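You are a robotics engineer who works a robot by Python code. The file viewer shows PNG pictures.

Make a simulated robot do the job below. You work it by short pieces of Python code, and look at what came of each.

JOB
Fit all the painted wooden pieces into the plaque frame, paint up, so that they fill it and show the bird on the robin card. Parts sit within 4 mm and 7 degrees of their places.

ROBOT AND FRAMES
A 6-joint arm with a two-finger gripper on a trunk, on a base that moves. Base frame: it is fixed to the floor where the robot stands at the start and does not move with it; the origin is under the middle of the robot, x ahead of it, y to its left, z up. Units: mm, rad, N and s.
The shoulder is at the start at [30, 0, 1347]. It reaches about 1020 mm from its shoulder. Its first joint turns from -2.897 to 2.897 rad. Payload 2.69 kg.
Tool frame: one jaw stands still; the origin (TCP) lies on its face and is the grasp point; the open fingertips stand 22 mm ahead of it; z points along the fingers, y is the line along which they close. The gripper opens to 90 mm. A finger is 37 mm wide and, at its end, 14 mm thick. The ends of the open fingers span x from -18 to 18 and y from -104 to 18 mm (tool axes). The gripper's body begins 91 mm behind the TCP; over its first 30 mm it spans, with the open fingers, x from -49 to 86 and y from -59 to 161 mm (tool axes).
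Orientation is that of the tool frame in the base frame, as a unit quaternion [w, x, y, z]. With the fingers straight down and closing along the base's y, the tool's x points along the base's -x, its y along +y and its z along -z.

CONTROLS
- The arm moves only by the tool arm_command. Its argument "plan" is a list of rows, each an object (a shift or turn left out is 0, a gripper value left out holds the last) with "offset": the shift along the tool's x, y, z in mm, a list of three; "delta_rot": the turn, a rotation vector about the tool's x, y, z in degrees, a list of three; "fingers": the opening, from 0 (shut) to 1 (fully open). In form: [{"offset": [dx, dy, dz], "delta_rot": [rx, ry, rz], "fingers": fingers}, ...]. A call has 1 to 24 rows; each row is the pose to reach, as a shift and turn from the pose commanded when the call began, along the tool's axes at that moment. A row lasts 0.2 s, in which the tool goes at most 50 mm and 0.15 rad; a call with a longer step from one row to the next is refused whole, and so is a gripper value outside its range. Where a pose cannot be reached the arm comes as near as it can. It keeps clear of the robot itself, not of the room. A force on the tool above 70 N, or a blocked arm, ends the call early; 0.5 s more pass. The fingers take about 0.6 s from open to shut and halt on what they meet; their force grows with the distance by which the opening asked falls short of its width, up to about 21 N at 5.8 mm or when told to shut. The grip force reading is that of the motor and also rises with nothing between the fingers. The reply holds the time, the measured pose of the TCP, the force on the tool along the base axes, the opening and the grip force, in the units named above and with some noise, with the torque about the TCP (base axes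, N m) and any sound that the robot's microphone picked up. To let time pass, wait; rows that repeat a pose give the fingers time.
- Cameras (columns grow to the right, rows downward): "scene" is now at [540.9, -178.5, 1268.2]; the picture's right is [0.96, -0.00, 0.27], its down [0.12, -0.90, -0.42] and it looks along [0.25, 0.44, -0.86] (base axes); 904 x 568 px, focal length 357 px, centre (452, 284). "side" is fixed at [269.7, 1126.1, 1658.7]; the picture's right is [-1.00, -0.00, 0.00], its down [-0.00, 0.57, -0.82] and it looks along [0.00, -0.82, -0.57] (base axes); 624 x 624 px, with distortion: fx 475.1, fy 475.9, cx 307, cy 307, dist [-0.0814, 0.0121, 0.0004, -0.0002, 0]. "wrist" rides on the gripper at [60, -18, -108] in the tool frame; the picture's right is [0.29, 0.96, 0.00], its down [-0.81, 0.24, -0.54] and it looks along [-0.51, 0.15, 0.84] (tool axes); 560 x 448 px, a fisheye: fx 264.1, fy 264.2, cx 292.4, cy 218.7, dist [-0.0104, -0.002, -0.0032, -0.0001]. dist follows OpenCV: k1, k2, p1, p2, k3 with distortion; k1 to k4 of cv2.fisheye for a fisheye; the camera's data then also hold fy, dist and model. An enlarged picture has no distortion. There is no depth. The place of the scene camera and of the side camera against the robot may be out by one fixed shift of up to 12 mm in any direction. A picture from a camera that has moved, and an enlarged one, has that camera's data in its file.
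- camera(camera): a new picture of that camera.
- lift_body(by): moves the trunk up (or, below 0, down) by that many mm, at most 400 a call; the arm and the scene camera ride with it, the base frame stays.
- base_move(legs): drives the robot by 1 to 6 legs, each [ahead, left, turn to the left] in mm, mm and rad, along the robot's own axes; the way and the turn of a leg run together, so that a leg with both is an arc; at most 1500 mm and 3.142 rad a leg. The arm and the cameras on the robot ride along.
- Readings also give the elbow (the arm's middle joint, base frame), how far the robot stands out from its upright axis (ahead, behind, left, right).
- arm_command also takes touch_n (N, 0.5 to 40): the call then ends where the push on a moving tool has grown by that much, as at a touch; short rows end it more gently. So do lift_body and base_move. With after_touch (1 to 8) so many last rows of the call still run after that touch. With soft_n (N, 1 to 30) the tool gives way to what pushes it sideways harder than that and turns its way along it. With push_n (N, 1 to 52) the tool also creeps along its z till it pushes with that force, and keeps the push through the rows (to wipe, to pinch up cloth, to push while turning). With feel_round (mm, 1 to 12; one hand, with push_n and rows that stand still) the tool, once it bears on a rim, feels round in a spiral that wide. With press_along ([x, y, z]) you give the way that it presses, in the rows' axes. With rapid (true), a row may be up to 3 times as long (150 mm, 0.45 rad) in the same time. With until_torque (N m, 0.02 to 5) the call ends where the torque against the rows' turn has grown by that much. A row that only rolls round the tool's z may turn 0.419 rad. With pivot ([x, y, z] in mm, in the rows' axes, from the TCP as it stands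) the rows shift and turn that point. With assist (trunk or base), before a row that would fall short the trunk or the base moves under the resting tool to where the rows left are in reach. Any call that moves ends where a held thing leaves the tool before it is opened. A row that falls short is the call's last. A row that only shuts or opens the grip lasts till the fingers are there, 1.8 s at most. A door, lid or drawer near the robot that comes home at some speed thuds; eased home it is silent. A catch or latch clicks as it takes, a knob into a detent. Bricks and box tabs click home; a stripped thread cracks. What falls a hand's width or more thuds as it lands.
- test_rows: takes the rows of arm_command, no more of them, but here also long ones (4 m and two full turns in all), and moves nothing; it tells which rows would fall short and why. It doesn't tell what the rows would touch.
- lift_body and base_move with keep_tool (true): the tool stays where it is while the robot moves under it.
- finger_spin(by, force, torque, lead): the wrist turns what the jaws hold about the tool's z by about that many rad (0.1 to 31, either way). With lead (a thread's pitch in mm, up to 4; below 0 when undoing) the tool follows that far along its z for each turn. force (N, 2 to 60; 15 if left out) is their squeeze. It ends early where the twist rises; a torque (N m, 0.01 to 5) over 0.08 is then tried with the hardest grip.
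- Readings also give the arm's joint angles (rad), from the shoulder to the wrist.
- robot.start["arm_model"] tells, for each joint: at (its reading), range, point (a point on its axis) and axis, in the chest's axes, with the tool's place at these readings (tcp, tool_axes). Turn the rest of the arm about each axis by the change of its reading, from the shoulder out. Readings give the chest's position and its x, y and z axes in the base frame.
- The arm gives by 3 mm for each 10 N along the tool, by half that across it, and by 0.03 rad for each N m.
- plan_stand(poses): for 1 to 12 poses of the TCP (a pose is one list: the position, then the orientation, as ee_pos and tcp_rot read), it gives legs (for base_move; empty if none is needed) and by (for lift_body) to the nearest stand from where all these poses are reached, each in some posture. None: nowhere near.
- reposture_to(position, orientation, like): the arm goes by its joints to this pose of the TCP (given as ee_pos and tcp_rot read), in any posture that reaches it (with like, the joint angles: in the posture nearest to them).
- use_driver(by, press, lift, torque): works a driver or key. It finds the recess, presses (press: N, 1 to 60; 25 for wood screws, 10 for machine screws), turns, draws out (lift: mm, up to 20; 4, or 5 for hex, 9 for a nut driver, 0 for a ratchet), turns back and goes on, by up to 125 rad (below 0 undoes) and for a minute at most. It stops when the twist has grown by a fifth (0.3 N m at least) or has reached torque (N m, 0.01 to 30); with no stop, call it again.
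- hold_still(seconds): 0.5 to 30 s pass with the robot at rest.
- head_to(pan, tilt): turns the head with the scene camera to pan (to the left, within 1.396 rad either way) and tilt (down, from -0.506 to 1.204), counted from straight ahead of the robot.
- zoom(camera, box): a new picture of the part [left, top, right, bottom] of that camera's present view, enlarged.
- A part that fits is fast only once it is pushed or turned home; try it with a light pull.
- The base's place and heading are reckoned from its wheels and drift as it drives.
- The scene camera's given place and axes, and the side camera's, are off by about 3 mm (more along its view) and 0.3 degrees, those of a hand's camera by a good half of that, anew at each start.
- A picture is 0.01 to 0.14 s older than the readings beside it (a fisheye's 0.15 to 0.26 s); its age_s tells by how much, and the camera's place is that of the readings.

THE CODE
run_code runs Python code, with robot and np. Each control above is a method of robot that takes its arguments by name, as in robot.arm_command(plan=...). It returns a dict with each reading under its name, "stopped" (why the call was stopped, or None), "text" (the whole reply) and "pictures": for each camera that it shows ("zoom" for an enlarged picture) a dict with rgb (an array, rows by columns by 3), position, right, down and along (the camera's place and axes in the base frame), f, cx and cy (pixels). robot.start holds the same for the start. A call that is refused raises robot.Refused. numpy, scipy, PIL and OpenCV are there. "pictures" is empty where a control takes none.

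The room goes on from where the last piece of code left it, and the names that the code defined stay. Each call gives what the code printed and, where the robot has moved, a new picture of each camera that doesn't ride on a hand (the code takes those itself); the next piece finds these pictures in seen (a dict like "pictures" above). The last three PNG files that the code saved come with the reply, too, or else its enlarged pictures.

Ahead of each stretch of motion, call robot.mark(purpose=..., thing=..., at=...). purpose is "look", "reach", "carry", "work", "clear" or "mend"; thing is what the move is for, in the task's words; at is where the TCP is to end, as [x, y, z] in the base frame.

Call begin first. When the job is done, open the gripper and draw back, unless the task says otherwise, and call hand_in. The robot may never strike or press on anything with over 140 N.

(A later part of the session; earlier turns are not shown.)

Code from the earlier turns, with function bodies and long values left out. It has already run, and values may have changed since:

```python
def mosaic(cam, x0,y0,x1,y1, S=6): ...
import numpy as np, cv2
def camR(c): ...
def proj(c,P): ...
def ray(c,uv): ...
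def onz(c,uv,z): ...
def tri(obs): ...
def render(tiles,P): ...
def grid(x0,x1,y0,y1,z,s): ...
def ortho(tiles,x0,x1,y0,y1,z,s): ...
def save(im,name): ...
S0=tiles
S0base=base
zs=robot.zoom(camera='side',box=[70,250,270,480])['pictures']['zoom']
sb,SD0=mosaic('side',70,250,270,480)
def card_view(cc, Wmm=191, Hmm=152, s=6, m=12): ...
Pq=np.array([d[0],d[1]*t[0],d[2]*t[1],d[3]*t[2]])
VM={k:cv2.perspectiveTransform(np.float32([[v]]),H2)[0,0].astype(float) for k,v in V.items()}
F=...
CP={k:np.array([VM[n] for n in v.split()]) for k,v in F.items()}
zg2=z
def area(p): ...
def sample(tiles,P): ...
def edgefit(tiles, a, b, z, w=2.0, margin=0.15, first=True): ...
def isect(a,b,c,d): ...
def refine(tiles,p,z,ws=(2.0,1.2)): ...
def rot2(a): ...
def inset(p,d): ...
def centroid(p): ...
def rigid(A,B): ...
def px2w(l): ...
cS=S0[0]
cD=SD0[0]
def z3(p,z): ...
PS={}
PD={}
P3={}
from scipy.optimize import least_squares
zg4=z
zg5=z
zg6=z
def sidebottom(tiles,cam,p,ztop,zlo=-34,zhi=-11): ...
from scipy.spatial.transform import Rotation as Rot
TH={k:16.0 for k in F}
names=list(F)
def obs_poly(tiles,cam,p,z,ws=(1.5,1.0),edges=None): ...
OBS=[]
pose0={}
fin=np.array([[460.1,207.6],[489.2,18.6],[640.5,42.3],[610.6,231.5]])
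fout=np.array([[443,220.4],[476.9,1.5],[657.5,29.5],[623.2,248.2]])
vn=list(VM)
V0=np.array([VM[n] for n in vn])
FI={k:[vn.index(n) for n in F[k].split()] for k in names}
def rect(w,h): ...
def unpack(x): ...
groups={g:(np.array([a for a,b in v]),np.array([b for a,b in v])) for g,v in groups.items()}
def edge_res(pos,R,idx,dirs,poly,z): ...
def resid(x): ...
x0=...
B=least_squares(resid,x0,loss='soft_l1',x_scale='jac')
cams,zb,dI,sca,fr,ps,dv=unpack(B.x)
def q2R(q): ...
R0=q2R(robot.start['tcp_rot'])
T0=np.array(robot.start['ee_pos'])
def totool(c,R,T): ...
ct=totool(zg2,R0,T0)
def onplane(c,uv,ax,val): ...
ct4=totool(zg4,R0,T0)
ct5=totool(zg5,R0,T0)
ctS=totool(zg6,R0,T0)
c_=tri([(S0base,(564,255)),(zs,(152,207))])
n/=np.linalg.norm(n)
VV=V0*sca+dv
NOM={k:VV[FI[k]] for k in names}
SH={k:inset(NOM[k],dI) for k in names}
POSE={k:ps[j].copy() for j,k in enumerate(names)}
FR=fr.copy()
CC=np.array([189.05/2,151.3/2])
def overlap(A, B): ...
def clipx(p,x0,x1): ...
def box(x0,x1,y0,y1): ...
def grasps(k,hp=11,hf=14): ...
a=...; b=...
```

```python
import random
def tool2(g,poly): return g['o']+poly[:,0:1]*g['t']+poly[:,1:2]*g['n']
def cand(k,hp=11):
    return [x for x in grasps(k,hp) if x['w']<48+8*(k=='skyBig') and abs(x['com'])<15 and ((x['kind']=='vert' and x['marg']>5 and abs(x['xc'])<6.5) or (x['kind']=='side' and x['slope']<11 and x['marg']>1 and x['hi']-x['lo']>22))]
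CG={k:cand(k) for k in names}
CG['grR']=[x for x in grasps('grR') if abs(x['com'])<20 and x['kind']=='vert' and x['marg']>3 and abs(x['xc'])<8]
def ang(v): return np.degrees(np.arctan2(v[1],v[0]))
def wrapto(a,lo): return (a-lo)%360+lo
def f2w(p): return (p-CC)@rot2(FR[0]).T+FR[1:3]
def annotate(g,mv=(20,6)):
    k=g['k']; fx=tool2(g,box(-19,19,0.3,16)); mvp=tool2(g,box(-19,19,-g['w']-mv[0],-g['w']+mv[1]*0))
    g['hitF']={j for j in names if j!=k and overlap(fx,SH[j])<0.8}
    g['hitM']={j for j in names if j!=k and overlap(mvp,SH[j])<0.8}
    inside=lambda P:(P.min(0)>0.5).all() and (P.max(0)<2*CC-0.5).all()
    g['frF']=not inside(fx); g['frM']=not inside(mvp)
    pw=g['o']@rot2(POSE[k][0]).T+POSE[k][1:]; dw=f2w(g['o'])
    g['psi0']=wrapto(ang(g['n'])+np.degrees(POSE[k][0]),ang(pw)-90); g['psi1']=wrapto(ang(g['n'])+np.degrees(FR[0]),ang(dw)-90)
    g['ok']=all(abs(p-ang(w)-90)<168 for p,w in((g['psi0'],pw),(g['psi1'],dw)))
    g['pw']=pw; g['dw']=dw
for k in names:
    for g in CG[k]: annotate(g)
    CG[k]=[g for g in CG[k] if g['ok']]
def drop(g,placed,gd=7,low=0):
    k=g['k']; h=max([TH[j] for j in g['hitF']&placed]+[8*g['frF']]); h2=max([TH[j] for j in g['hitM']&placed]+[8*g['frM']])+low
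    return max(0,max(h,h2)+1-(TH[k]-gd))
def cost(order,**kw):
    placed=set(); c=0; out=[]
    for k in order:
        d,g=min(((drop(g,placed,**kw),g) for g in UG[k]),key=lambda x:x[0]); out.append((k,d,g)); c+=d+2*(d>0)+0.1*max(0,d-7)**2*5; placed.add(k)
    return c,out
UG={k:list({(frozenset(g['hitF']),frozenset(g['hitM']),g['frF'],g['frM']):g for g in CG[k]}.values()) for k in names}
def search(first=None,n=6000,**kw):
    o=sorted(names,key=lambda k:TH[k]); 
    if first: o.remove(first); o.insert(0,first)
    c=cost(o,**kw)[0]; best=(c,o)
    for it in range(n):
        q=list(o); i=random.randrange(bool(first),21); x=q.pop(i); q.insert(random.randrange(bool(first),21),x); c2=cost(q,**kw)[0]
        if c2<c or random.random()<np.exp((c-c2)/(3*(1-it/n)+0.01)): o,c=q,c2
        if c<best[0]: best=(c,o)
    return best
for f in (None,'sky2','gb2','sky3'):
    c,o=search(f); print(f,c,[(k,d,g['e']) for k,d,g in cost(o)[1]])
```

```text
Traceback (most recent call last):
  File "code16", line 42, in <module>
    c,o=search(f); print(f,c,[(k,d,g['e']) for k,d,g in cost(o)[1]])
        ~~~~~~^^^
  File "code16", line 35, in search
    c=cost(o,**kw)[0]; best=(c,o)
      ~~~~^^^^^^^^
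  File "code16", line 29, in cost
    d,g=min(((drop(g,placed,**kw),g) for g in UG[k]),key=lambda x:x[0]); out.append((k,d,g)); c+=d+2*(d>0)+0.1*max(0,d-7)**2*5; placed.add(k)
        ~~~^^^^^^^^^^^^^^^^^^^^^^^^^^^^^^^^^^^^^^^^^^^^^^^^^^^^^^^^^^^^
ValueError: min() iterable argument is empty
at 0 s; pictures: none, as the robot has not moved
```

```python
print({k:len(v) for k,v in CG.items()})
for k in names:
    if not CG[k]:
        for g in cand(k)[::3]:
            annotate(g); print(k,g['e'],g['s'],round(g['psi0']),round(ang(g['pw'])),round(g['psi1']),round(ang(g['dw'])))
for g in grasps('grR')[::3]:
    if abs(g['com'])<22: print(g['e'],g['s'],round(g['w'],1),g['kind'],round(g['slope']),round(g['marg']),round(g['xc']),round(g['com']))
```

```text
{'skyTL': 37, 'sky2': 51, 'sky3': 0, 'skyBig': 52, 'skyTri': 39, 'sun': 15, 'skyTail': 13, 'skyL': 20, 'beak': 26, 'head': 13, 'breast': 25, 'wing': 44, 'tail': 60, 'belly': 24, 'grL': 50, 'grR': 12, 'brL': 60, 'brR': 60, 'gb1': 45, 'gb2': 30, 'gb3': 56}
sky3 3 24.0 -98 -12 9 12
sky3 3 27.0 -98 -12 9 13
sky3 3 30.0 -98 -12 9 13
sky3 3 33.0 -98 -12 9 13
sky3 3 36.0 -98 -12 9 14
0 29.0 23.7 side 27 3 11 20
0 32.0 25.2 side 27 3 11 17
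0 35.0 26.7 side 27 3 11 14
0 38.0 28.2 side 27 3 11 11
0 41.0 29.7 side 27 3 11 8
0 44.0 31.2 side 27 3 11 5
0 47.0 32.7 side 27 3 11 2
0 50.0 34.2 side 27 3 11 -1
0 53.0 35.7 side 27 3 11 -4
0 56.0 37.2 side 27 3 11 -7
0 59.0 38.7 side 27 3 11 -10
0 62.0 40.2 side 27 1 11 -13
0 65.0 40.8 vert 0 0 9 -16
0 68.0 40.8 vert 0 0 6 -19
1 -3.0 74.1 vert 0 0 3 17
1 0.0 74.1 vert 0 0 0 14
1 3.0 74.1 vert 0 0 -3 11
1 6.0 74.1 vert 0 0 -6 8
1 9.0 74.1 vert 0 0 -9 5
1 12.0 72.2 side 58 1 -11 2
1 15.0 67.4 side 58 3 -11 -1
1 18.0 62.6 side 58 3 -11 -4
1 21.0 57.9 side 58 3 -11 -7
1 24.0 53.1 side 58 3 -11 -10
1 27.0 48.3 side 58 3 -11 -13
1 30.0 43.2 side 63 3 -11 -16
1 33.0 37.3 side 63 3 -11 -19
2 14.0 36.4 vert 0 10 4 21
2 17.0 36.4 vert 0 13 1 18
2 20.0 36.4 vert 0 12 -2 15
2 23.0 36.4 vert 0 9 -5 12
2 26.0 36.4 vert 0 6 -8 9
2 29.0 36.4 vert 0 3 -11 6
2 32.0 35.1 side 27 3 -11 3
2 35.0 33.6 side 27 3 -11 0
2 38.0 32.1 side 27 3 -11 -3
2 41.0 30.6 side 27 3 -11 -6
2 44.0 29.1 side 27 3 -11 -9
2 47.0 27.6 side 27 3 -11 -12
2 50.0 26.1 side 27 3 -11 -15
2 53.0 24.6 side 27 3 -11 -18
3 -3.0 30.4 side 32 -14 -11 -11
3 0.0 28.5 side 32 -11 -11 -14
3 3.0 26.6 side 32 -8 -11 -17
3 6.0 24.7 side 32 -5 -11 -20
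at 0 s; pictures: none, as the robot has not moved
```

```python
def flip(g):
    h=dict(g); h['o']=g['o']-g['n']*g['w']; h['t']=-g['t']; h['n']=-g['n']; h['flip']=True; h['xc']=-g['xc']; h['com']=-g['com']; return h
def build(flips=('sky3',),mv=(20,6)):
    global CG,UG
    CG={k:cand(k) for k in names}
    CG['grR']=[x for x in grasps('grR') if abs(x['com'])<20 and x['kind']=='vert' and x['marg']>3 and abs(x['xc'])<8]
    for k in names:
        for g in CG[k]: g['flip']=False
        if k in flips: CG[k]+=[flip(g) for g in CG[k]]
        for g in CG[k]: annotate(g,mv)
        CG[k]=[g for g in CG[k] if g['ok']]
    UG={k:list({(frozenset(g['hitF']),frozenset(g['hitM']),g['frF'],g['frM']):g for g in CG[k]}.values()) for k in names}
build()
for f in (None,'sky2','gb2','brL'):
    c,o=search(f); print(f,c,[(k,d,g['e']) for k,d,g in cost(o)[1]])
```

```text
None 73.0 [('grR', 0, 2), ('gb1', 0, 1), ('sky2', 0, 0), ('grL', 0, 1), ('sky3', 0, 3), ('gb3', 8.0, 1), ('skyTail', 0, 1), ('skyTri', 0, 0), ('skyBig', 8.0, 0), ('gb2', 0, 1), ('skyTL', 0, 2), ('sun', 6.0, 0), ('brL', 6.0, 1), ('brR', 6.0, 1), ('tail', 4.0, 1), ('beak', 2.0, 0), ('skyL', 0, 0), ('belly', 4.0, 1), ('head', 0, 1), ('breast', 6.0, 3), ('wing', 2.0, 1)]
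sky2 73.0 [('sky2', 0, 0), ('sky3', 0, 3), ('gb3', 0, 1), ('skyTail', 0, 1), ('grL', 0, 1), ('skyTri', 0, 0), ('grR', 8.0, 2), ('skyTL', 0, 2), ('gb2', 0, 1), ('brR', 6.0, 1), ('skyL', 0, 0), ('beak', 2.0, 0), ('skyBig', 8.0, 0), ('sun', 6.0, 0), ('tail', 4.0, 1), ('belly', 4.0, 1), ('gb1', 0, 1), ('brL', 6.0, 1), ('head', 0, 1), ('breast', 6.0, 3), ('wing', 2.0, 1)]
gb2 73.0 [('gb2', 0, 1), ('grL', 0, 1), ('sky2', 0, 0), ('skyTail', 0, 1), ('sky3', 0, 3), ('grR', 0, 2), ('skyBig', 0, 4), ('skyTL', 0, 2), ('gb3', 8.0, 1), ('skyTri', 8.0, 0), ('brR', 6.0, 1), ('sun', 6.0, 0), ('skyL', 0, 0), ('beak', 2.0, 0), ('tail', 4.0, 1), ('belly', 4.0, 1), ('head', 0, 1), ('wing', 2.0, 1), ('gb1', 0, 1), ('brL', 6.0, 1), ('breast', 6.0, 3)]
brL 114.5 [('brL', 0, 1), ('sky2', 0, 0), ('gb1', 10.0, 1), ('skyTail', 0, 1), ('sky3', 0, 3), ('skyTri', 0, 0), ('skyTL', 0, 2), ('skyBig', 8.0, 0), ('grL', 10.0, 1), ('grR', 0, 2), ('gb3', 8.0, 1), ('gb2', 10.0, 1), ('skyL', 0, 0), ('beak', 2.0, 0), ('sun', 6.0, 0), ('brR', 6.0, 1), ('tail', 4.0, 1), ('belly', 4.0, 1), ('head', 0, 1), ('breast', 6.0, 3), ('wing', 2.0, 1)]
at 0 s; pictures: none, as the robot has not moved
```

```python
lib3=r'''
def Rpsi(psi):
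    a=np.radians(psi); y=np.array([np.cos(a),np.sin(a),0]); z=np.array([0,0,-1.]); return np.stack([np.cross(y,z),y,z],1)
LOG=[]
class St: pass
st=St()
def upd(r):
    st.r=r; st.p=np.array(r['ee_pos'],float); st.R=q2R(r['tcp_rot']); st.w=r['width']; st.q=r['joint angles']
    st.psi=wrapto(ang(st.R[:2,1]),90-np.degrees(st.q[0]+st.q[6])-180); LOG.append(r)
def show(r):
    print('t',r['t'],'p',r['ee_pos'],'psi %.2f'%st.psi,'tilt',np.degrees(st.R[:2,2]).round(2),'w',r['width'],'ff',r['finger_force'],'F',r['contact_force'],'stop',r['stopped'])
    for l in r['text'].split('\n'):
        if any(s in l.lower() for s in('sound','heard','short','thud','click','left the')): print('  !',l)
def send(poses,**kw):
    # poses: commanded (p,R,finger) in the base frame; st.cp, st.cR is the pose commanded now
    r=None
    while poses:
        n=len(poses); m=n if n<=24 else min(24,(n+1)//2 if n<=48 else 24)
        part,poses=poses[:m],poses[m:]
        rows=[]
        for p,R,f in part:
            row={'offset':(st.cR.T@(p-st.cp)).round(3).tolist(),'delta_rot':np.degrees(Rot.from_matrix(st.cR.T@R).as_rotvec()).round(4).tolist()}
            if f is not None: row['fingers']=float(np.clip(f,0,1))
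            rows.append(row)
        r=robot.arm_command(plan=rows,**kw); upd(r)
        if r['stopped']:
            st.cp,st.cR=st.p.copy(),st.R.copy(); break
        st.cp,st.cR=part[-1][0].copy(),part[-1][1].copy()
    return r
def sstep(u): u=np.clip(u,0,1); return u*u*(3-2*u)
def route(p1,R1,dpsi,zc=None,rad=25,f0=None,f1=None,fspan=(0.2,0.8),v=47,w=0.147,straight=(12,6),p0=None,R0_=None):
    # up, across and down with round corners; the turn and the fingers run on the way
    p0=st.cp if p0 is None else p0; Ra=st.cR if R0_ is None else R0_; p1=np.array(p1,float)
    pts=[p0]
    if zc is not None:
        if zc>p0[2]+1: pts.append(np.array([*p0[:2],zc]))
        if zc>p1[2]+1: pts.append(np.array([*p1[:2],zc]))
    pts.append(p1); D=[pts[0]]
    def line(a,b): return [a+(b-a)*u for u in np.linspace(0,1,max(2,int(np.linalg.norm(b-a)*2)))[1:]]
    for i in range(1,len(pts)-1):
        a,b,c=pts[i-1:i+2]; la,lc=np.linalg.norm(a-b),np.linalg.norm(c-b)
        va=abs(a[2]-b[2])>0.99*la; vc=abs(c[2]-b[2])>0.99*lc
        ra=max(0.1,min(rad,la-straight[0])) if va else min(2*rad,la/2); rc=max(0.1,min(rad,lc-straight[1])) if vc else min(2*rad,lc/2)
        A=b+(a-b)*ra/la; C=b+(c-b)*rc/lc; D+=line(D[-1],A); D+=[(1-u)**2*A+2*u*(1-u)*b+u*u*C for u in np.linspace(0,1,100)[1:]]
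    D+=line(D[-1],p1); D=np.array(D)
    h=np.concatenate([[0],np.cumsum(np.linalg.norm(np.diff(D[:,:2],axis=0),axis=1))]); s=np.concatenate([[0],np.cumsum(np.linalg.norm(np.diff(D,axis=0),axis=1))])
    u=h/h[-1] if h[-1]>20 else s/s[-1]
    a=np.radians(dpsi); Rz=lambda t:Rot.from_rotvec([0,0,t]).as_matrix()
    rest=Rot.from_matrix(R1@(Rz(a)@Ra).T).as_rotvec(); tot=np.hypot(a+rest[2],np.hypot(*rest[:2]))
    vl=np.minimum(v,np.sqrt(6**2+2*11*np.minimum(s,s[-1]-s)))[1:]
    wl=np.minimum(w,np.sqrt(0.05**2+2*0.07*tot*np.minimum(u,1-u)))[1:]
    T=np.concatenate([[0],np.cumsum(np.maximum(np.diff(s)/vl,tot*np.diff(u)/wl))]); n=int(np.ceil(T[-1])); out=[]
    for t in np.linspace(0,T[-1],n+1)[1:]:
        p=np.array([np.interp(t,T,D[:,j]) for j in range(3)]); uu=np.interp(t,T,u)
        f=None if f1 is None else (f1 if f0 is None else (f1 if uu>=fspan[0] else f0))
        out.append((p,Rot.from_rotvec(rest*uu).as_matrix()@Rz(a*uu)@Ra,f))
    return out
'''
open('lib3.py','w').write(lib3); exec(lib3)
upd(robot.start); st.cp,st.cR=st.p.copy(),st.R.copy()
g=[x for x in CG['sky2'] if x['e']==3]; g=min(g,key=lambda x:abs(x['xc']-2)); print({a:b for a,b in g.items()})
n=np.array([np.cos(np.radians(g['psi0'])),np.sin(np.radians(g['psi0']))])
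tgt=np.array([*(g['pw']+4*n),985.])
P=route(tgt,Rpsi(g['psi0']),g['psi0']-st.psi,f1=48/90,w=0.2); print(len(P))
robot.mark(purpose='reach',thing='small blue sky piece',at=[*g['pw'].round(0).tolist(),905])
r=send(P); show(r); print(r['text'], tgt, g['psi0']); print(r['pictures'].keys())
```

```text
{'k': 'sky2', 'e': 3, 's': np.float64(24.0), 'o': array([ 39.95406006, 150.86228896]), 't': array([-0.99999949, -0.00101431]), 'n': array([-0.00101431,  0.99999949]), 'w': np.float64(29.449008250127374), 'xc': np.float64(1.9610779335618431), 'kind': 'vert', 'slope': 0, 'marg': np.float64(10.988352521171652), 'lo': -14, 'hi': np.float64(12.949430454733495), 'com': np.float64(-5.254899376283148), 'flip': False, 'hitF': {'skyTL'}, 'hitM': {'beak', 'head', 'skyTL', 'skyL'}, 'frF': True, 'frM': False, 'psi0': np.float64(211.79434454066356), 'psi1': np.float64(8.821334963076424), 'ok': True, 'pw': array([576.76733913, 350.61700623]), 'dw': array([617.4549062 , 190.61646849])}
19
t 5.0 p [574.1, 349.2, 986.2] psi 211.59 tilt [ 0.24 -0.27] w 48.2 ff 0.1 F [0.2, -0.7, -0.8] stop None
t: 5.0
ee_pos: [574.1, 349.2, 986.2]
tcp_rot: [0.001, 0.873, -0.488, 0.003]
contact_force: [0.2, -0.7, -0.8]
ft_torque: [0.04, 0.0, 0.0]
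width: 48.2
finger_force: 0.1
joint angles: [-0.574, 1.098, 0.0, 1.375, -0.01, 0.667, -1.539]
elbow: [349.0, 204.2, 1497.0]
joints allow a turn about the tool's z of: [4.538, -1.396]
trunk travel left (down, up): [-416.0, 124.0]
robot x, y, heading: [0.0, -0.9, 0.002]
stands out: [645.0, 270.0, 411.0, 270.0]
chest position: [6.5, 2.8, 1346.2]
chest axes: [[1.0, 0.0, -0.0035], [0.0, 1.0, -0.002], [0.0035, 0.002, 1.0]]
head pan, tilt: [-0.278, -0.454] [573.36756032 348.50951862 985.        ] 211.79434454066356
dict_keys([])
at 5 s; pictures: scene, side
```

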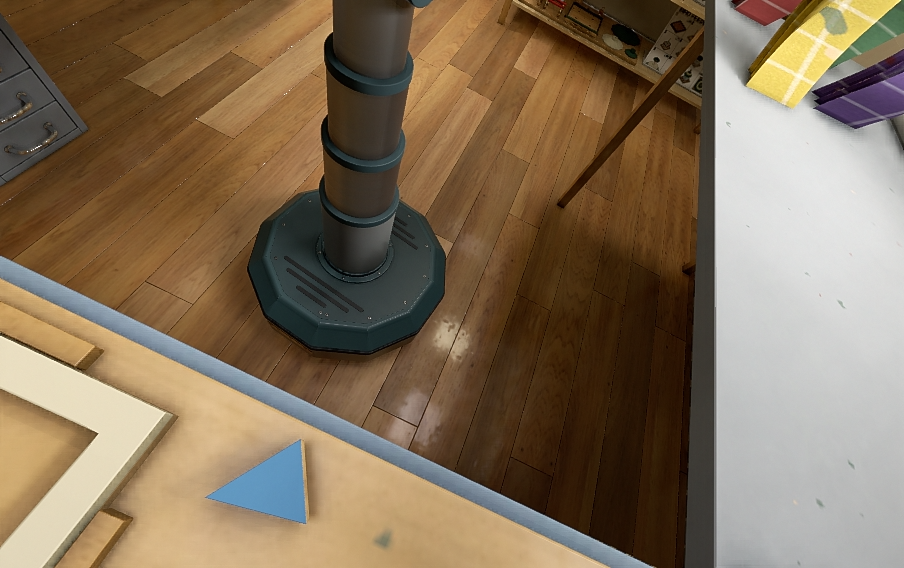

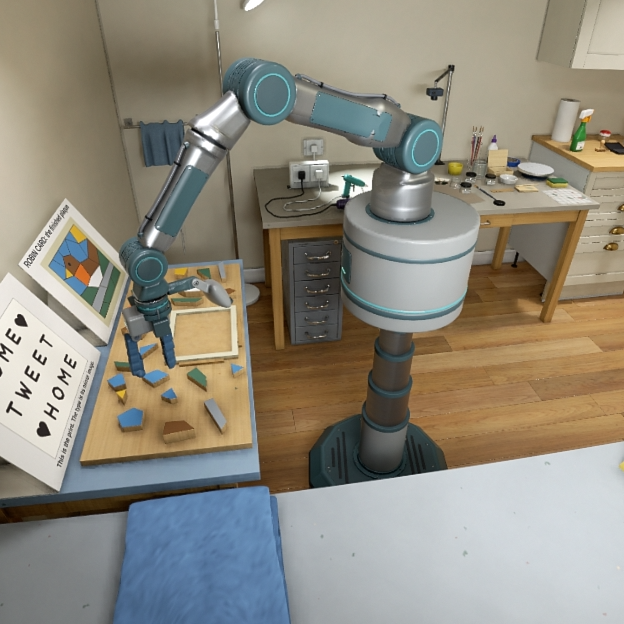

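```python
print({a:b for a,b in seen['scene'].items() if a!='rgb'})
print(totool(seen['scene'],st.R,st.p)['position'],totool(S0base,R0,T0)['position'])
z=robot.zoom(camera='side',box=[105,300,195,390])['pictures']['zoom']; save(z['rgb'],'g1.png'); zp1=z
w1=robot.camera(camera='wrist')['pictures']['wrist']; save(w1['rgb'],'g2.png')
print(totool(w1,st.R,st.p)['position'],camR(totool(w1,st.R,st.p)))
def toolview(tl,R,T,x=0,y=(-100,40),zr=(-110,45),s=5):
    Y,Z=np.meshgrid(y[0]+(np.arange((y[1]-y[0])*s)+.5)/s,zr[0]+(np.arange((zr[1]-zr[0])*s)+.5)/s)
    im=render(tl,np.stack([np.full_like(Y,x),Y,Z],-1)@R.T+T).copy()
    for v in range(-120,60,10):
        cv2.line(im,(int((v-y[0])*s),0),(int((v-y[0])*s),im.shape[0]),(255,255,0) if v==0 else (200,200,200),1) if v%20==0 else None
        cv2.line(im,(0,int((v-zr[0])*s)),(im.shape[1],int((v-zr[0])*s)),(255,255,0) if v==0 else (200,200,200),1) if v%20==0 else None
    return im
print(st.R.T@(zp1['position']-st.p))
save(np.hstack([toolview([zp1],st.R,st.p,15),toolview([w1],st.R,st.p,15)]),'g3.png')
H1=(st.p.copy(),st.R.copy(),st.w)
```

```text
{'position': array([ 428.2,  286.5, 1071.7]), 'right': array([-0.5031,  0.8218,  0.2675]), 'down': array([ 0.704 ,  0.5693, -0.4247]), 'along': array([-0.5013, -0.0253, -0.8649]), 'f': 357.2, 'cx': 452.0, 'cy': 284.0, 'age_s': 0.125}
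[-22.48754992 157.02354104 -85.82696347] [-23.42906674 156.97093326 -85.33325813]
[  60.19931729  -16.93672241 -108.20817729] [[ 0.28701878  0.95791989 -0.00311446]
 [-0.80825917  0.24042879 -0.53750453]
 [-0.51413747  0.15679119  0.84325511]]
[-817.03989131 -148.47779988 -677.41374281]
at 5 s; pictures: g1.png, g2.png, g3.png
```

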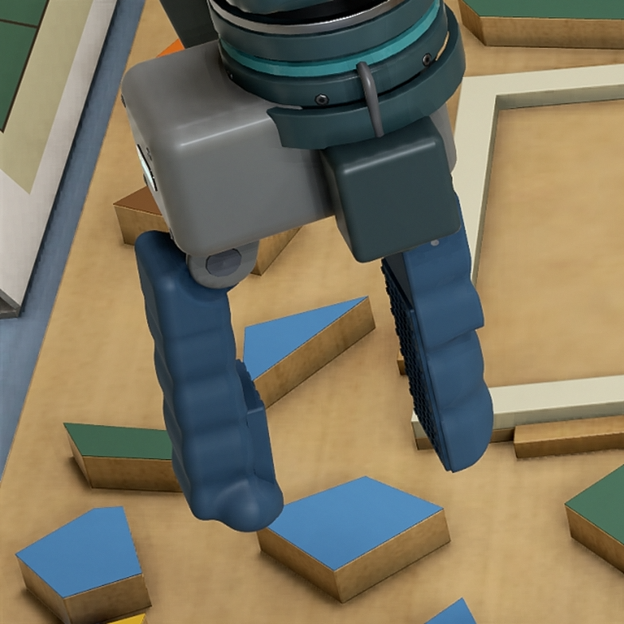

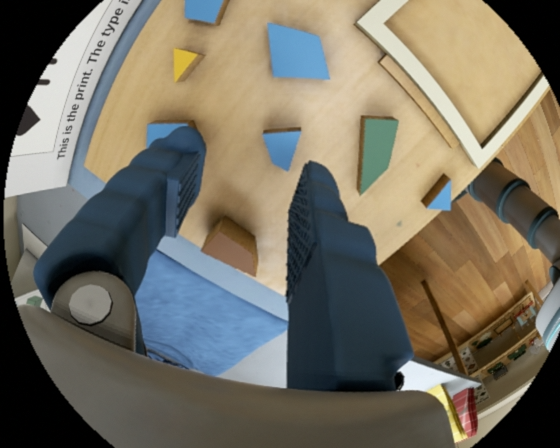

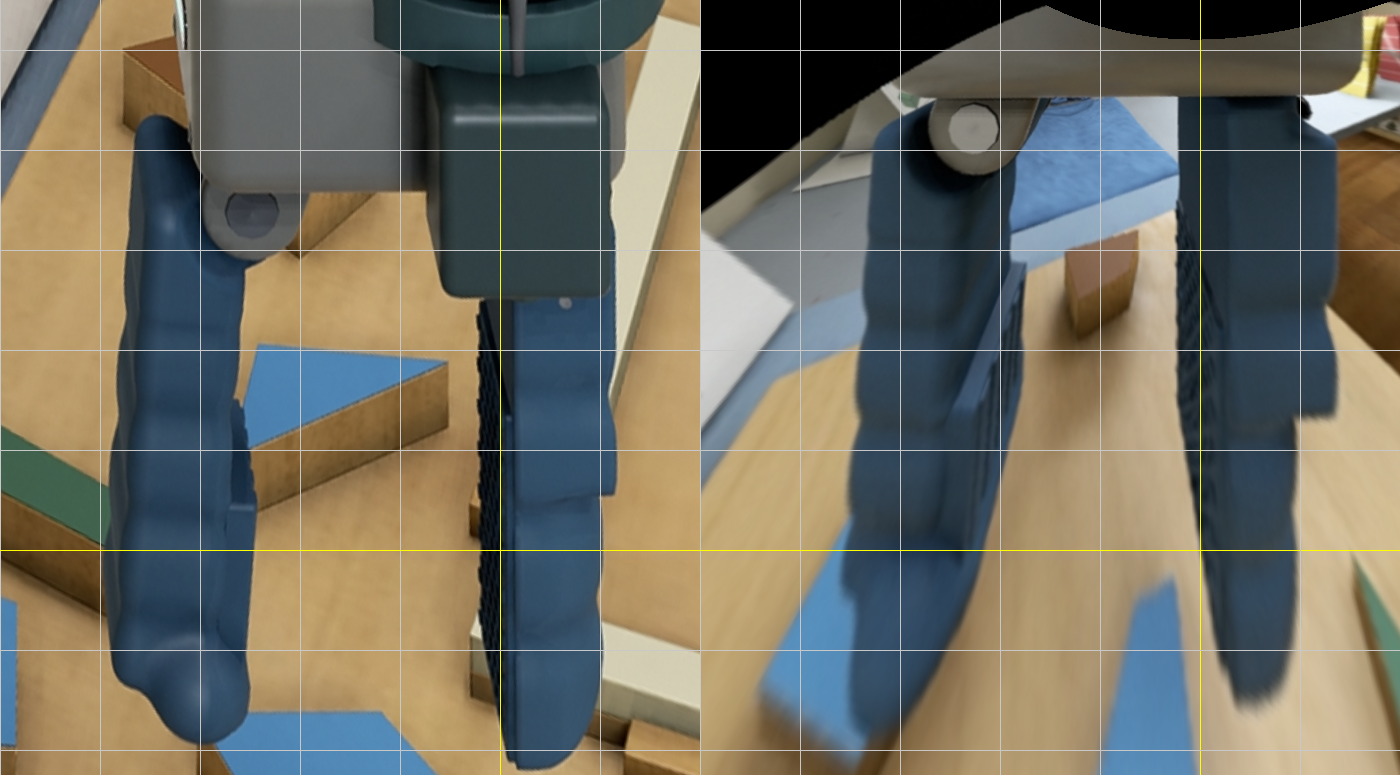

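```python
za=robot.zoom(camera='wrist',box=[135,110,235,250])['pictures']['zoom']; save(za['rgb'],'g1.png')
zb_=robot.zoom(camera='wrist',box=[250,120,350,220])['pictures']['zoom']; save(zb_['rgb'],'g2.png')
z=robot.zoom(camera='side',box=[122,335,182,385])['pictures']['zoom']; zp2=z
def wtiles(pts,step=85,size=100):
    # enlarged wrist tiles that cover the given world points
    base=robot.camera(camera='wrist')['pictures']['wrist']; uv=proj(base,pts); uv=uv[(uv[:,0]>15)&(uv[:,0]<545)&(uv[:,1]>1)&(uv[:,1]<440)]
    cells={(int(u//step),int(v//step)) for u,v in uv}; tl=[]
    for i,j in sorted(cells):
        x=min(max(0,i*step-(size-step)/2),560-size); y=min(max(0,j*step-(size-step)/2),448-size)
        tl.append(robot.zoom(camera='wrist',box=[x,y,x+size,y+size])['pictures']['zoom'])
    return base,tl
def wpoly(k): return SH[k]@rot2(POSE[k][0]).T+POSE[k][1:]
G_=grid(430,760,100,500,890,0.1).reshape(-1,3)
wb1,WT1=wtiles(G_); print(len(WT1))
sb1,ST1=mosaic('scene',0,300,340,568); print(len(ST1))
im=ortho(WT1,420,760,100,510,894,2.2)
save(np.hstack([toolview([zp2,zp1],st.R,st.p,-15)[:748],im]),'g3.png')
```

```text
21
12
at 5 s; pictures: g1.png, g2.png, g3.png
```

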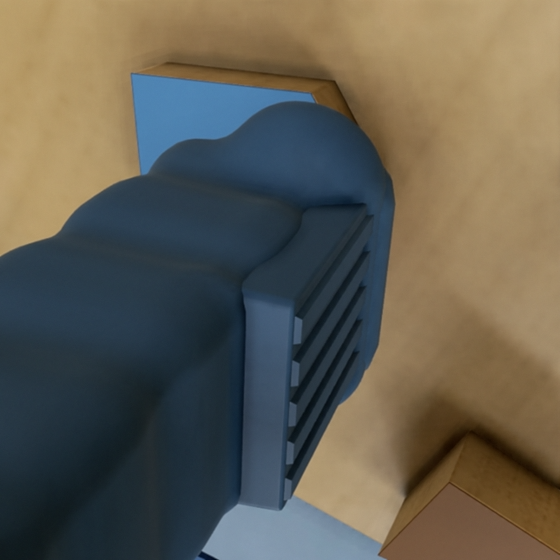

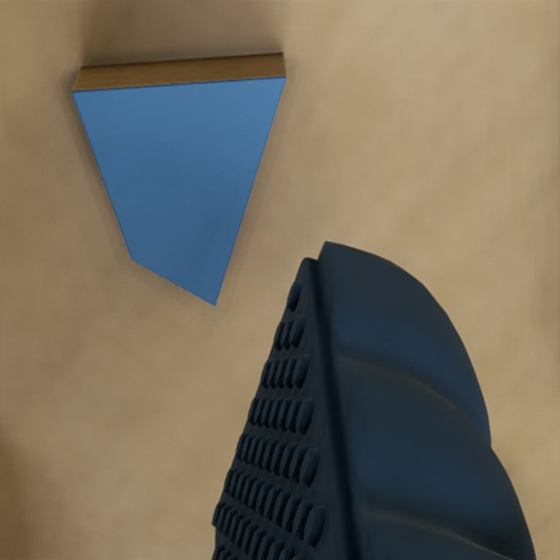

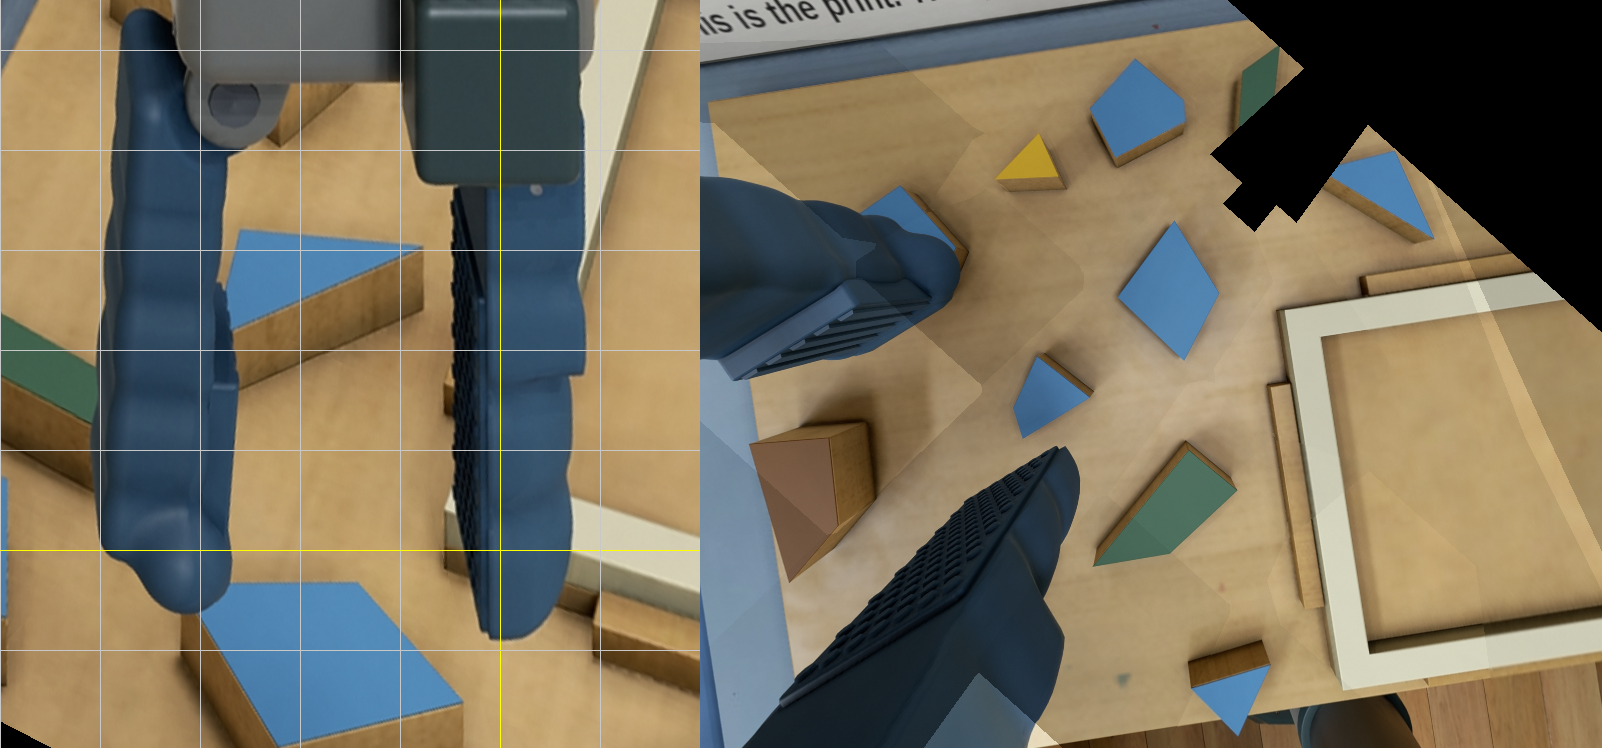

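```python
for i in range(3):
    r_=robot.camera(camera='wrist'); print({k:v for k,v in r_.items() if k not in('pictures','text')}, r_['pictures']['wrist']['position'],r_['pictures']['wrist']['along'])
lib4=r'''
def setpose(tiles,C,Rc):
    return [dict(t,position=np.array(C),right=Rc[0],down=Rc[1],along=Rc[2]) for t in tiles]
def world_polys(skip=()):
    d={k:(wpoly(k),ZT[k]) for k in names if k not in skip}
    d['fin']=((rect(FR[3],FR[4])@rot2(FR[0]).T+FR[1:3])[::-1],zb+FR[7]); d['fout']=(rect(FR[5],FR[6])@rot2(FR[0]).T+FR[1:3],zb+FR[7])
    return d
def measure(tiles,polys,w,maxsd=0.12,minfrac=0.45):
    cam=tiles[0]; Rc=camR(cam); G={}
    for k,(p,z) in polys.items():
        N=len(p); idx=[];dirs=[]
        for i in range(N):
            a,b=p[i],p[(i+1)%N]; L=np.linalg.norm(b-a); ns=max(1,int(round(L/45)))
            for j in range(ns):
                a_,b_=a+(b-a)*j/ns,a+(b-a)*(j+1)/ns
                if L<9: continue
                m=np.array([*(a_+b_)/2,z])
                if not any((lambda uv:0<uv[0]<t['rgb'].shape[1] and 0<uv[1]<t['rgb'].shape[0])(proj(t,m)) for t in tiles): continue
                e=edgefit(tiles,a_,b_,z,w)
                if e is None or e[3]>maxsd or len(e[0])<minfrac*0.7*L/ns: continue
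                t=(b_-a_)/np.linalg.norm(b_-a_); s=(e[0]-a_)@t/np.linalg.norm(b_-a_)
                for f in (s.min()*0.85+s.max()*0.15,s.min()*0.15+s.max()*0.85):
                    d=np.array([*(e[1]+(e[2]-e[1])*f),z])-cam['position']; idx.append(i); dirs.append(Rc@d/np.linalg.norm(d))
        if idx: G[k]=(np.array(idx),np.array(dirs))
    return G
def locate(tiles,C,Rc,polys,ws=(2.5,1.2,0.8),prior=(5,0.02)):
    C0,R0_=np.array(C),Rc; x=np.zeros(6)
    for w in ws:
        G=measure(setpose(tiles,C,Rc),polys,w)
        def f(x):
            R=R0_@Rot.from_rotvec(x[3:]).as_matrix().T
            return np.concatenate([edge_res(C0+x[:3],R,*G[k],*polys[k])/0.08 for k in G]+[x[:3]/prior[0],x[3:]/prior[1]])
        s=least_squares(f,x,loss='cauchy',f_scale=1.5*w,x_scale=[1,1,1,.005,.005,.005]); x=s.x
        C=C0+x[:3]; Rc=R0_@Rot.from_rotvec(x[3:]).as_matrix().T
    res={k:edge_res(C,Rc,*G[k],*polys[k]) for k in G}
    return C,Rc,G,res
'''
open('lib4.py','w').write(lib4); exec(lib4)
ZT={k:zb+TH[k] for k in names}
# coarse start from corners picked in the top-down wrist view
pk={'sky2':[(1093,392),(1038,353),(1013,406),(1023,437)],'skyL':[(1174,221),(1119,296),(1184,359),(1219,293)],'grL':[(1186,441),(1094,566),(1171,553),(1237,490)],'skyTri':[(1190,688),(1270,665),(1238,736)],'wing':[(750,444),(829,437),(837,525),(790,582)]}
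A_=[];D_=[]
for k,l in pk.items():
    for u,v in l:
        q=np.array([760-v/2.2,510-(u-700)/2.2,894]); wp=wpoly(k); j=np.argmin(np.linalg.norm(wp-(q[:2]+[0,9]),axis=1)); A_.append([*wp[j],ZT[k]]); D_.append(camR(wb1)@(q-wb1['position']))
A_=np.array(A_);D_=np.array(D_);D_/=np.linalg.norm(D_,axis=1,keepdims=True)
def f(x):
    d=(A_-wb1['position']-x[:3])@(camR(wb1)@Rot.from_rotvec(x[3:]).as_matrix().T).T; return (d/np.linalg.norm(d,axis=1,keepdims=True)-D_).ravel()*200
s=least_squares(f,np.zeros(6)); print(s.x,np.abs(s.fun).max())
import time; t0=time.time()
C,Rc,G,res=locate(WT1,wb1['position']+s.x[:3],camR(wb1)@Rot.from_rotvec(s.x[3:]).as_matrix().T,world_polys())
print(time.time()-t0,C-wb1['position'],np.degrees(Rot.from_matrix(Rc.T@camR(wb1)).as_rotvec()))
for k in res: print(k,res[k].round(2))
VIEWS=[dict(nomC=wb1['position'],nomR=camR(wb1),C=C,Rc=Rc,G=G,p=st.p.copy(),R=st.R.copy())]
```

```text
{'stopped': None, 'taken': ''} [ 619.6  307.3 1094.8] [-0.3993  0.3519 -0.8467]
{'stopped': None, 'taken': ''} [ 619.6  307.3 1094.8] [-0.3993  0.3519 -0.8467]
{'stopped': None, 'taken': ''} [ 619.6  307.3 1094.8] [-0.3993  0.3519 -0.8467]
[-9.81907545e-01  9.28030800e+00  1.02115037e+01 -1.43246886e-02
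 -2.75513746e-02  1.31100914e-03] 2.3973035615612703
4.0902299880981445 [4.93304224 6.54764396 6.86715896] [-0.11341084 -0.18040096  0.09349917]
skyTL [-0.02  0.05  0.    0.03  0.02  0.04 -0.02  0.01  0.08  0.03]
sky2 [ 0.01  0.03 -0.07 -0.04 -0.02 -0.   -0.03  0.02]
skyBig [ 0.04  0.04 -0.08 -0.02]
skyTri [ 0.12 -0.01 -0.04  0.06  0.06 -0.06]
skyTail [ 0.03 -0.01  0.05  0.03  0.01  0.07]
skyL [-0.06 -0.07  0.01  0.04  0.02  0.02 -0.07 -0.04]
beak [ 0.01 -0.01 -0.   -0.09  0.03  0.02]
wing [-0.42 -0.41  0.02 -0.03 -0.32 -0.33 -0.16 -0.23]
grL [-0.03 -0.01 -0.13 -0.13 -0.11 -0.11 -0.12 -0.09  0.04  0.07]
brL [0.06 0.06]
gb1 [ 0.03  0.09 -0.02 -0.04]
fin [-0.04  0.05  0.04 -0.    0.03  0.03  0.03  0.05  0.06  0.07  0.03  0.02
 -0.1  -0.14 -0.12 -0.07 -0.07 -0.04]
fout [ 0.15  0.14  0.14  0.26  0.28  0.27  0.26  0.21  0.07  0.07  0.04  0.01
  0.06  0.08 -0.1  -0.07 -0.03  0.04 -0.    0.01 -0.01 -0.03]
at 5 s; pictures: none, as the robot has not moved
```

```python
CD=cD['position']+cams[1,:3]; RD=camR(cD)@Rot.from_rotvec(cams[1,3:]).as_matrix().T
# nominal wrist mount
Rm=np.array([[0.2873,0.9578,0],[-0.8081,0.2424,-0.5369],[-0.5142,0.1542,0.8437]]); u_,s_,v_=np.linalg.svd(Rm); Rm=u_@v_; Cm=np.array([60.,-18,-108])
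Rt=Rc.T@Rm; Tt=C-Rt@Cm; print(Tt,Tt-st.p)
sideT=setpose([zp2,zp1],CD,RD); wT=setpose([za,zb_]+WT1,C,Rc)
cs=totool(sideT[0],Rt,Tt); ca=totool(wT[0],Rt,Tt); cb=totool(wT[1],Rt,Tt)
save(zp2['rgb'],'g1.png')
save(np.hstack([toolview(sideT,Rt,Tt,-16,y=(-80,25),zr=(-50,30),s=7),toolview(wT,Rt,Tt,16,y=(-80,25),zr=(-50,30),s=7)]),'g2.png')
print('moving pad corners if on y=-48',onplane(ca,[(293,300),(283,510),(368,206)],1,-48).round(1))
for xx in(8,10,12,14): print(xx,onplane(ca,[(293,300),(368,206),(244,290)],0,xx).round(1).tolist(),onplane(ca,[(283,510)],0,-xx).round(1))
print('fixed far tip corner',[onplane(cb,[(326,241),(304,258)],0,xx).round(1).tolist() for xx in(-14,-16,-18)])
```

```text
[578.23045179 354.5487984  993.09696901] [4.13045179 5.3487984  6.89696901]
moving pad corners if on y=-48 [[ 12.9 -48.  -23.1]
 [-16.2 -48.  -22.6]
 [ 15.5 -48.    0.9]]
8 [[8.0, -51.1, -14.2], [8.0, -53.1, 19.3], [8.0, -56.4, -14.8]] [[ -8.  -44.8 -31.7]]
10 [[10.0, -49.9, -17.8], [10.0, -51.7, 14.4], [10.0, -54.9, -18.4]] [[-10.  -45.6 -29.5]]
12 [[12.0, -48.6, -21.4], [12.0, -50.4, 9.5], [12.0, -53.4, -22.0]] [[-12.  -46.4 -27.3]]
14 [[14.0, -47.3, -25.0], [14.0, -49.0, 4.6], [14.0, -51.9, -25.6]] [[-14.  -47.1 -25. ]]
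fixed far tip corner [[[-14.0, 20.2, 119.8], [-14.0, 15.7, 108.3]], [[-16.0, 21.2, 126.0], [-16.0, 16.7, 114.1]], [[-18.0, 22.3, 132.1], [-18.0, 17.6, 119.9]]]
at 5 s; pictures: g1.png, g2.png
```

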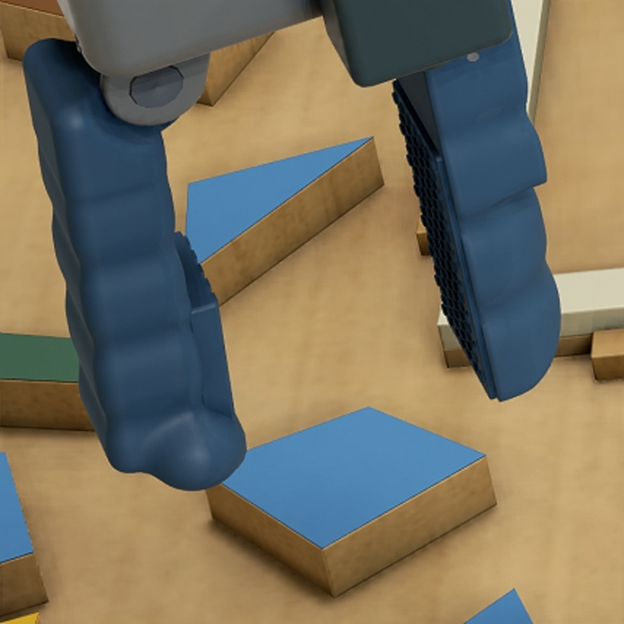

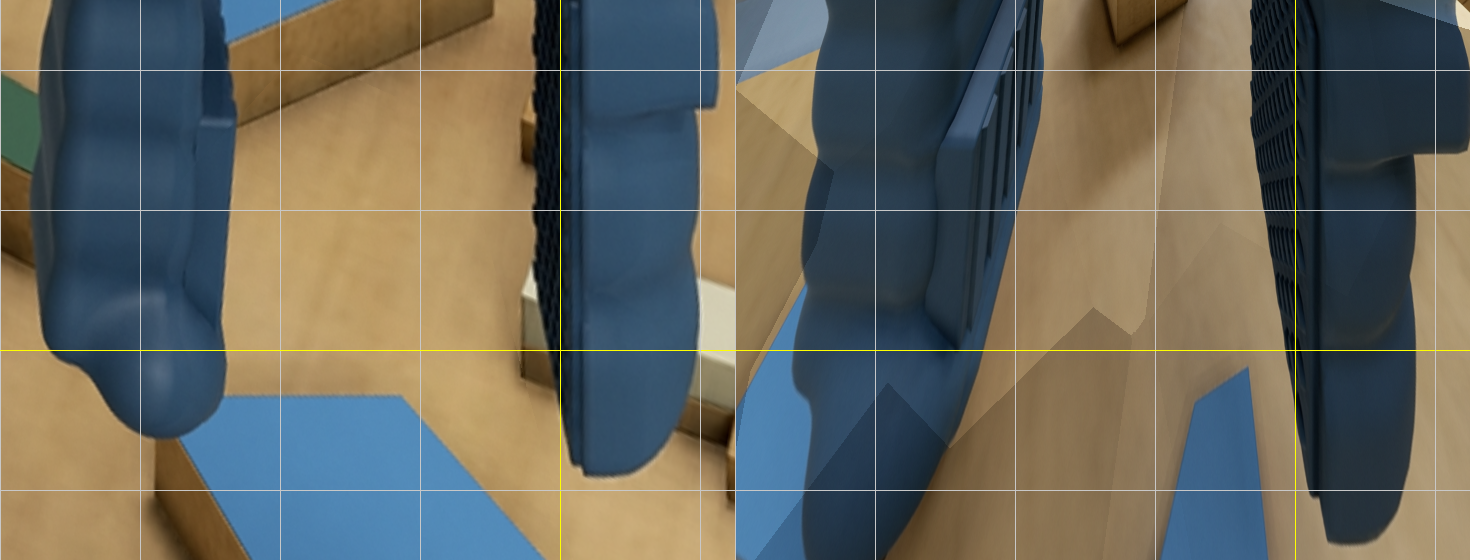

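```python
build(flips=names,mv=(24,6))
def drop(g,placed,gd=15,low=-3.5):
    k=g['k']; h=max([TH[j] for j in g['hitF']&placed]+[8*g['frF']]); h2=max([TH[j] for j in g['hitM']&placed]+[8*g['frM']])+low
    return max(0,max(h,h2)+0.5-(TH[k]-gd))
for f in (None,None,'sky2'):
    c,o=search(f,n=12000); print(f,round(c),[(k,d,g['e'],'F' if g['flip'] else '') for k,d,g in cost(o)[1]])
```

```text
None 270 [('sky2', 4.0, 0, ''), ('sky3', 4.0, 3, 'F'), ('gb1', 4.0, 1, 'F'), ('skyTL', 4.0, 2, ''), ('beak', 6.0, 0, ''), ('grR', 4.0, 2, ''), ('skyTail', 0, 1, ''), ('skyBig', 4.0, 4, 'F'), ('skyTri', 12.0, 0, 'F'), ('grL', 0, 1, ''), ('gb2', 7.5, 3, 'F'), ('brL', 13.5, 1, ''), ('sun', 10.0, 1, 'F'), ('tail', 11.5, 1, ''), ('gb3', 4.0, 1, 'F'), ('skyL', 7.5, 0, ''), ('head', 4.0, 1, ''), ('brR', 13.5, 3, 'F'), ('belly', 8.0, 1, 'F'), ('breast', 13.5, 3, ''), ('wing', 6.0, 3, '')]
None 270 [('sky2', 4.0, 0, ''), ('skyTL', 4.0, 2, ''), ('skyTail', 0, 1, ''), ('sky3', 4.0, 3, 'F'), ('skyBig', 4.0, 4, 'F'), ('gb2', 7.5, 3, 'F'), ('gb1', 4.0, 1, 'F'), ('beak', 6.0, 0, ''), ('grR', 4.0, 2, ''), ('gb3', 4.0, 1, 'F'), ('grL', 0, 1, ''), ('skyTri', 12.0, 0, 'F'), ('skyL', 7.5, 0, ''), ('sun', 10.0, 1, 'F'), ('tail', 11.5, 1, ''), ('brR', 13.5, 3, 'F'), ('belly', 8.0, 1, 'F'), ('head', 4.0, 1, ''), ('brL', 13.5, 1, 'F'), ('breast', 13.5, 3, ''), ('wing', 6.0, 3, '')]
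sky2 270 [('sky2', 4.0, 0, ''), ('skyTL', 4.0, 2, ''), ('sky3', 4.0, 3, 'F'), ('skyTail', 0, 1, ''), ('skyBig', 4.0, 4, 'F'), ('gb1', 4.0, 1, 'F'), ('skyTri', 12.0, 0, 'F'), ('grL', 0, 1, ''), ('grR', 4.0, 2, ''), ('gb2', 7.5, 3, 'F'), ('beak', 6.0, 0, ''), ('gb3', 4.0, 1, 'F'), ('skyL', 7.5, 0, ''), ('sun', 10.0, 1, 'F'), ('brL', 13.5, 1, ''), ('brR', 13.5, 3, 'F'), ('tail', 11.5, 1, ''), ('belly', 8.0, 1, 'F'), ('head', 4.0, 1, ''), ('breast', 13.5, 3, ''), ('wing', 6.0, 3, '')]
at 5 s; pictures: none, as the robot has not moved
```

```python
def segray(c,uv,A,B):
    d=ray(c,np.array(uv,float)); o=c['position']; ts=np.linspace(0,1,200)[:,None]; Pp=A+(B-A)*ts
    return np.array([np.linalg.norm(np.cross(Pp-o,di),axis=1).min() for di in d])
sw=[(233,134),(262,112),(300,102),(335,108),(365,133),(385,165)]; sw2=[(393,200),(385,300),(375,360),(360,392),(340,405)]
ss_=[(245,450),(238,472),(220,486),(195,490),(170,487),(150,477)]
def f(x,both=True):
    A=np.array([1.4-x[0],x[1],x[2]]);B=np.array([1.4+x[0],x[1],x[2]])
    return np.concatenate([segray(ca,sw+(sw2 if both else []),A,B)-x[3],segray(cs,ss_,A,B)-x[3]])
for both in (True,False):
    s=least_squares(f,[10,-57,6,9],args=(both,)); print(s.x.round(1),s.fun.round(1))
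print('hinge',onplane(cs,[(157,88)],0,-16).round(1),onplane(ct5,[(272,338)],0,19).round(1))
print('fixed tip side',onplane(cs,[(500,401),(495,398),(520,393),(548,370),(559,330)],0,-16.3).round(1))
print('fixed tip wrist',onplane(cb,[(326,241),(304,258),(380,252),(440,310)],0,19.1).round(1))
v=za['rgb'].copy()
for u in sw+sw2: cv2.circle(v,u,2,(255,0,0),-1)
v2=zp2['rgb'].copy()
for u in ss_: cv2.circle(v2,u,2,(255,0,0),-1)
save(np.hstack([v,v2[:560]]),'g1.png')
```

```text
[ 12.2 -56.8   4.6  10.3] [-0.1  0.   0.6  0.9  0.4  0.2  0.2  0.6  0.2 -0.3 -1.1 -0.5  0.  -0.3
 -0.9 -0.5  0.5]
[ 13.  -56.7   3.7  10.2] [-0.4 -0.4  0.2  0.6  0.2  0.2 -0.5  0.1 -0.1 -0.6 -0.1  0.8]
hinge [[-16.  -47.  -88.6]] [[ 19.  -44.4 -88.7]]
fixed tip side [[-16.3   3.4  17.2]
 [-16.3   2.5  15.9]
 [-16.3   7.7  17. ]
 [-16.3  14.4  13.6]
 [-16.3  18.3   4.1]]
fixed tip wrist [[19.1  3.1 17.9]
 [19.1  0.6 11.5]
 [19.1  8.7 19.3]
 [19.1 13.3  8.2]]
at 5 s; pictures: g1.png
```

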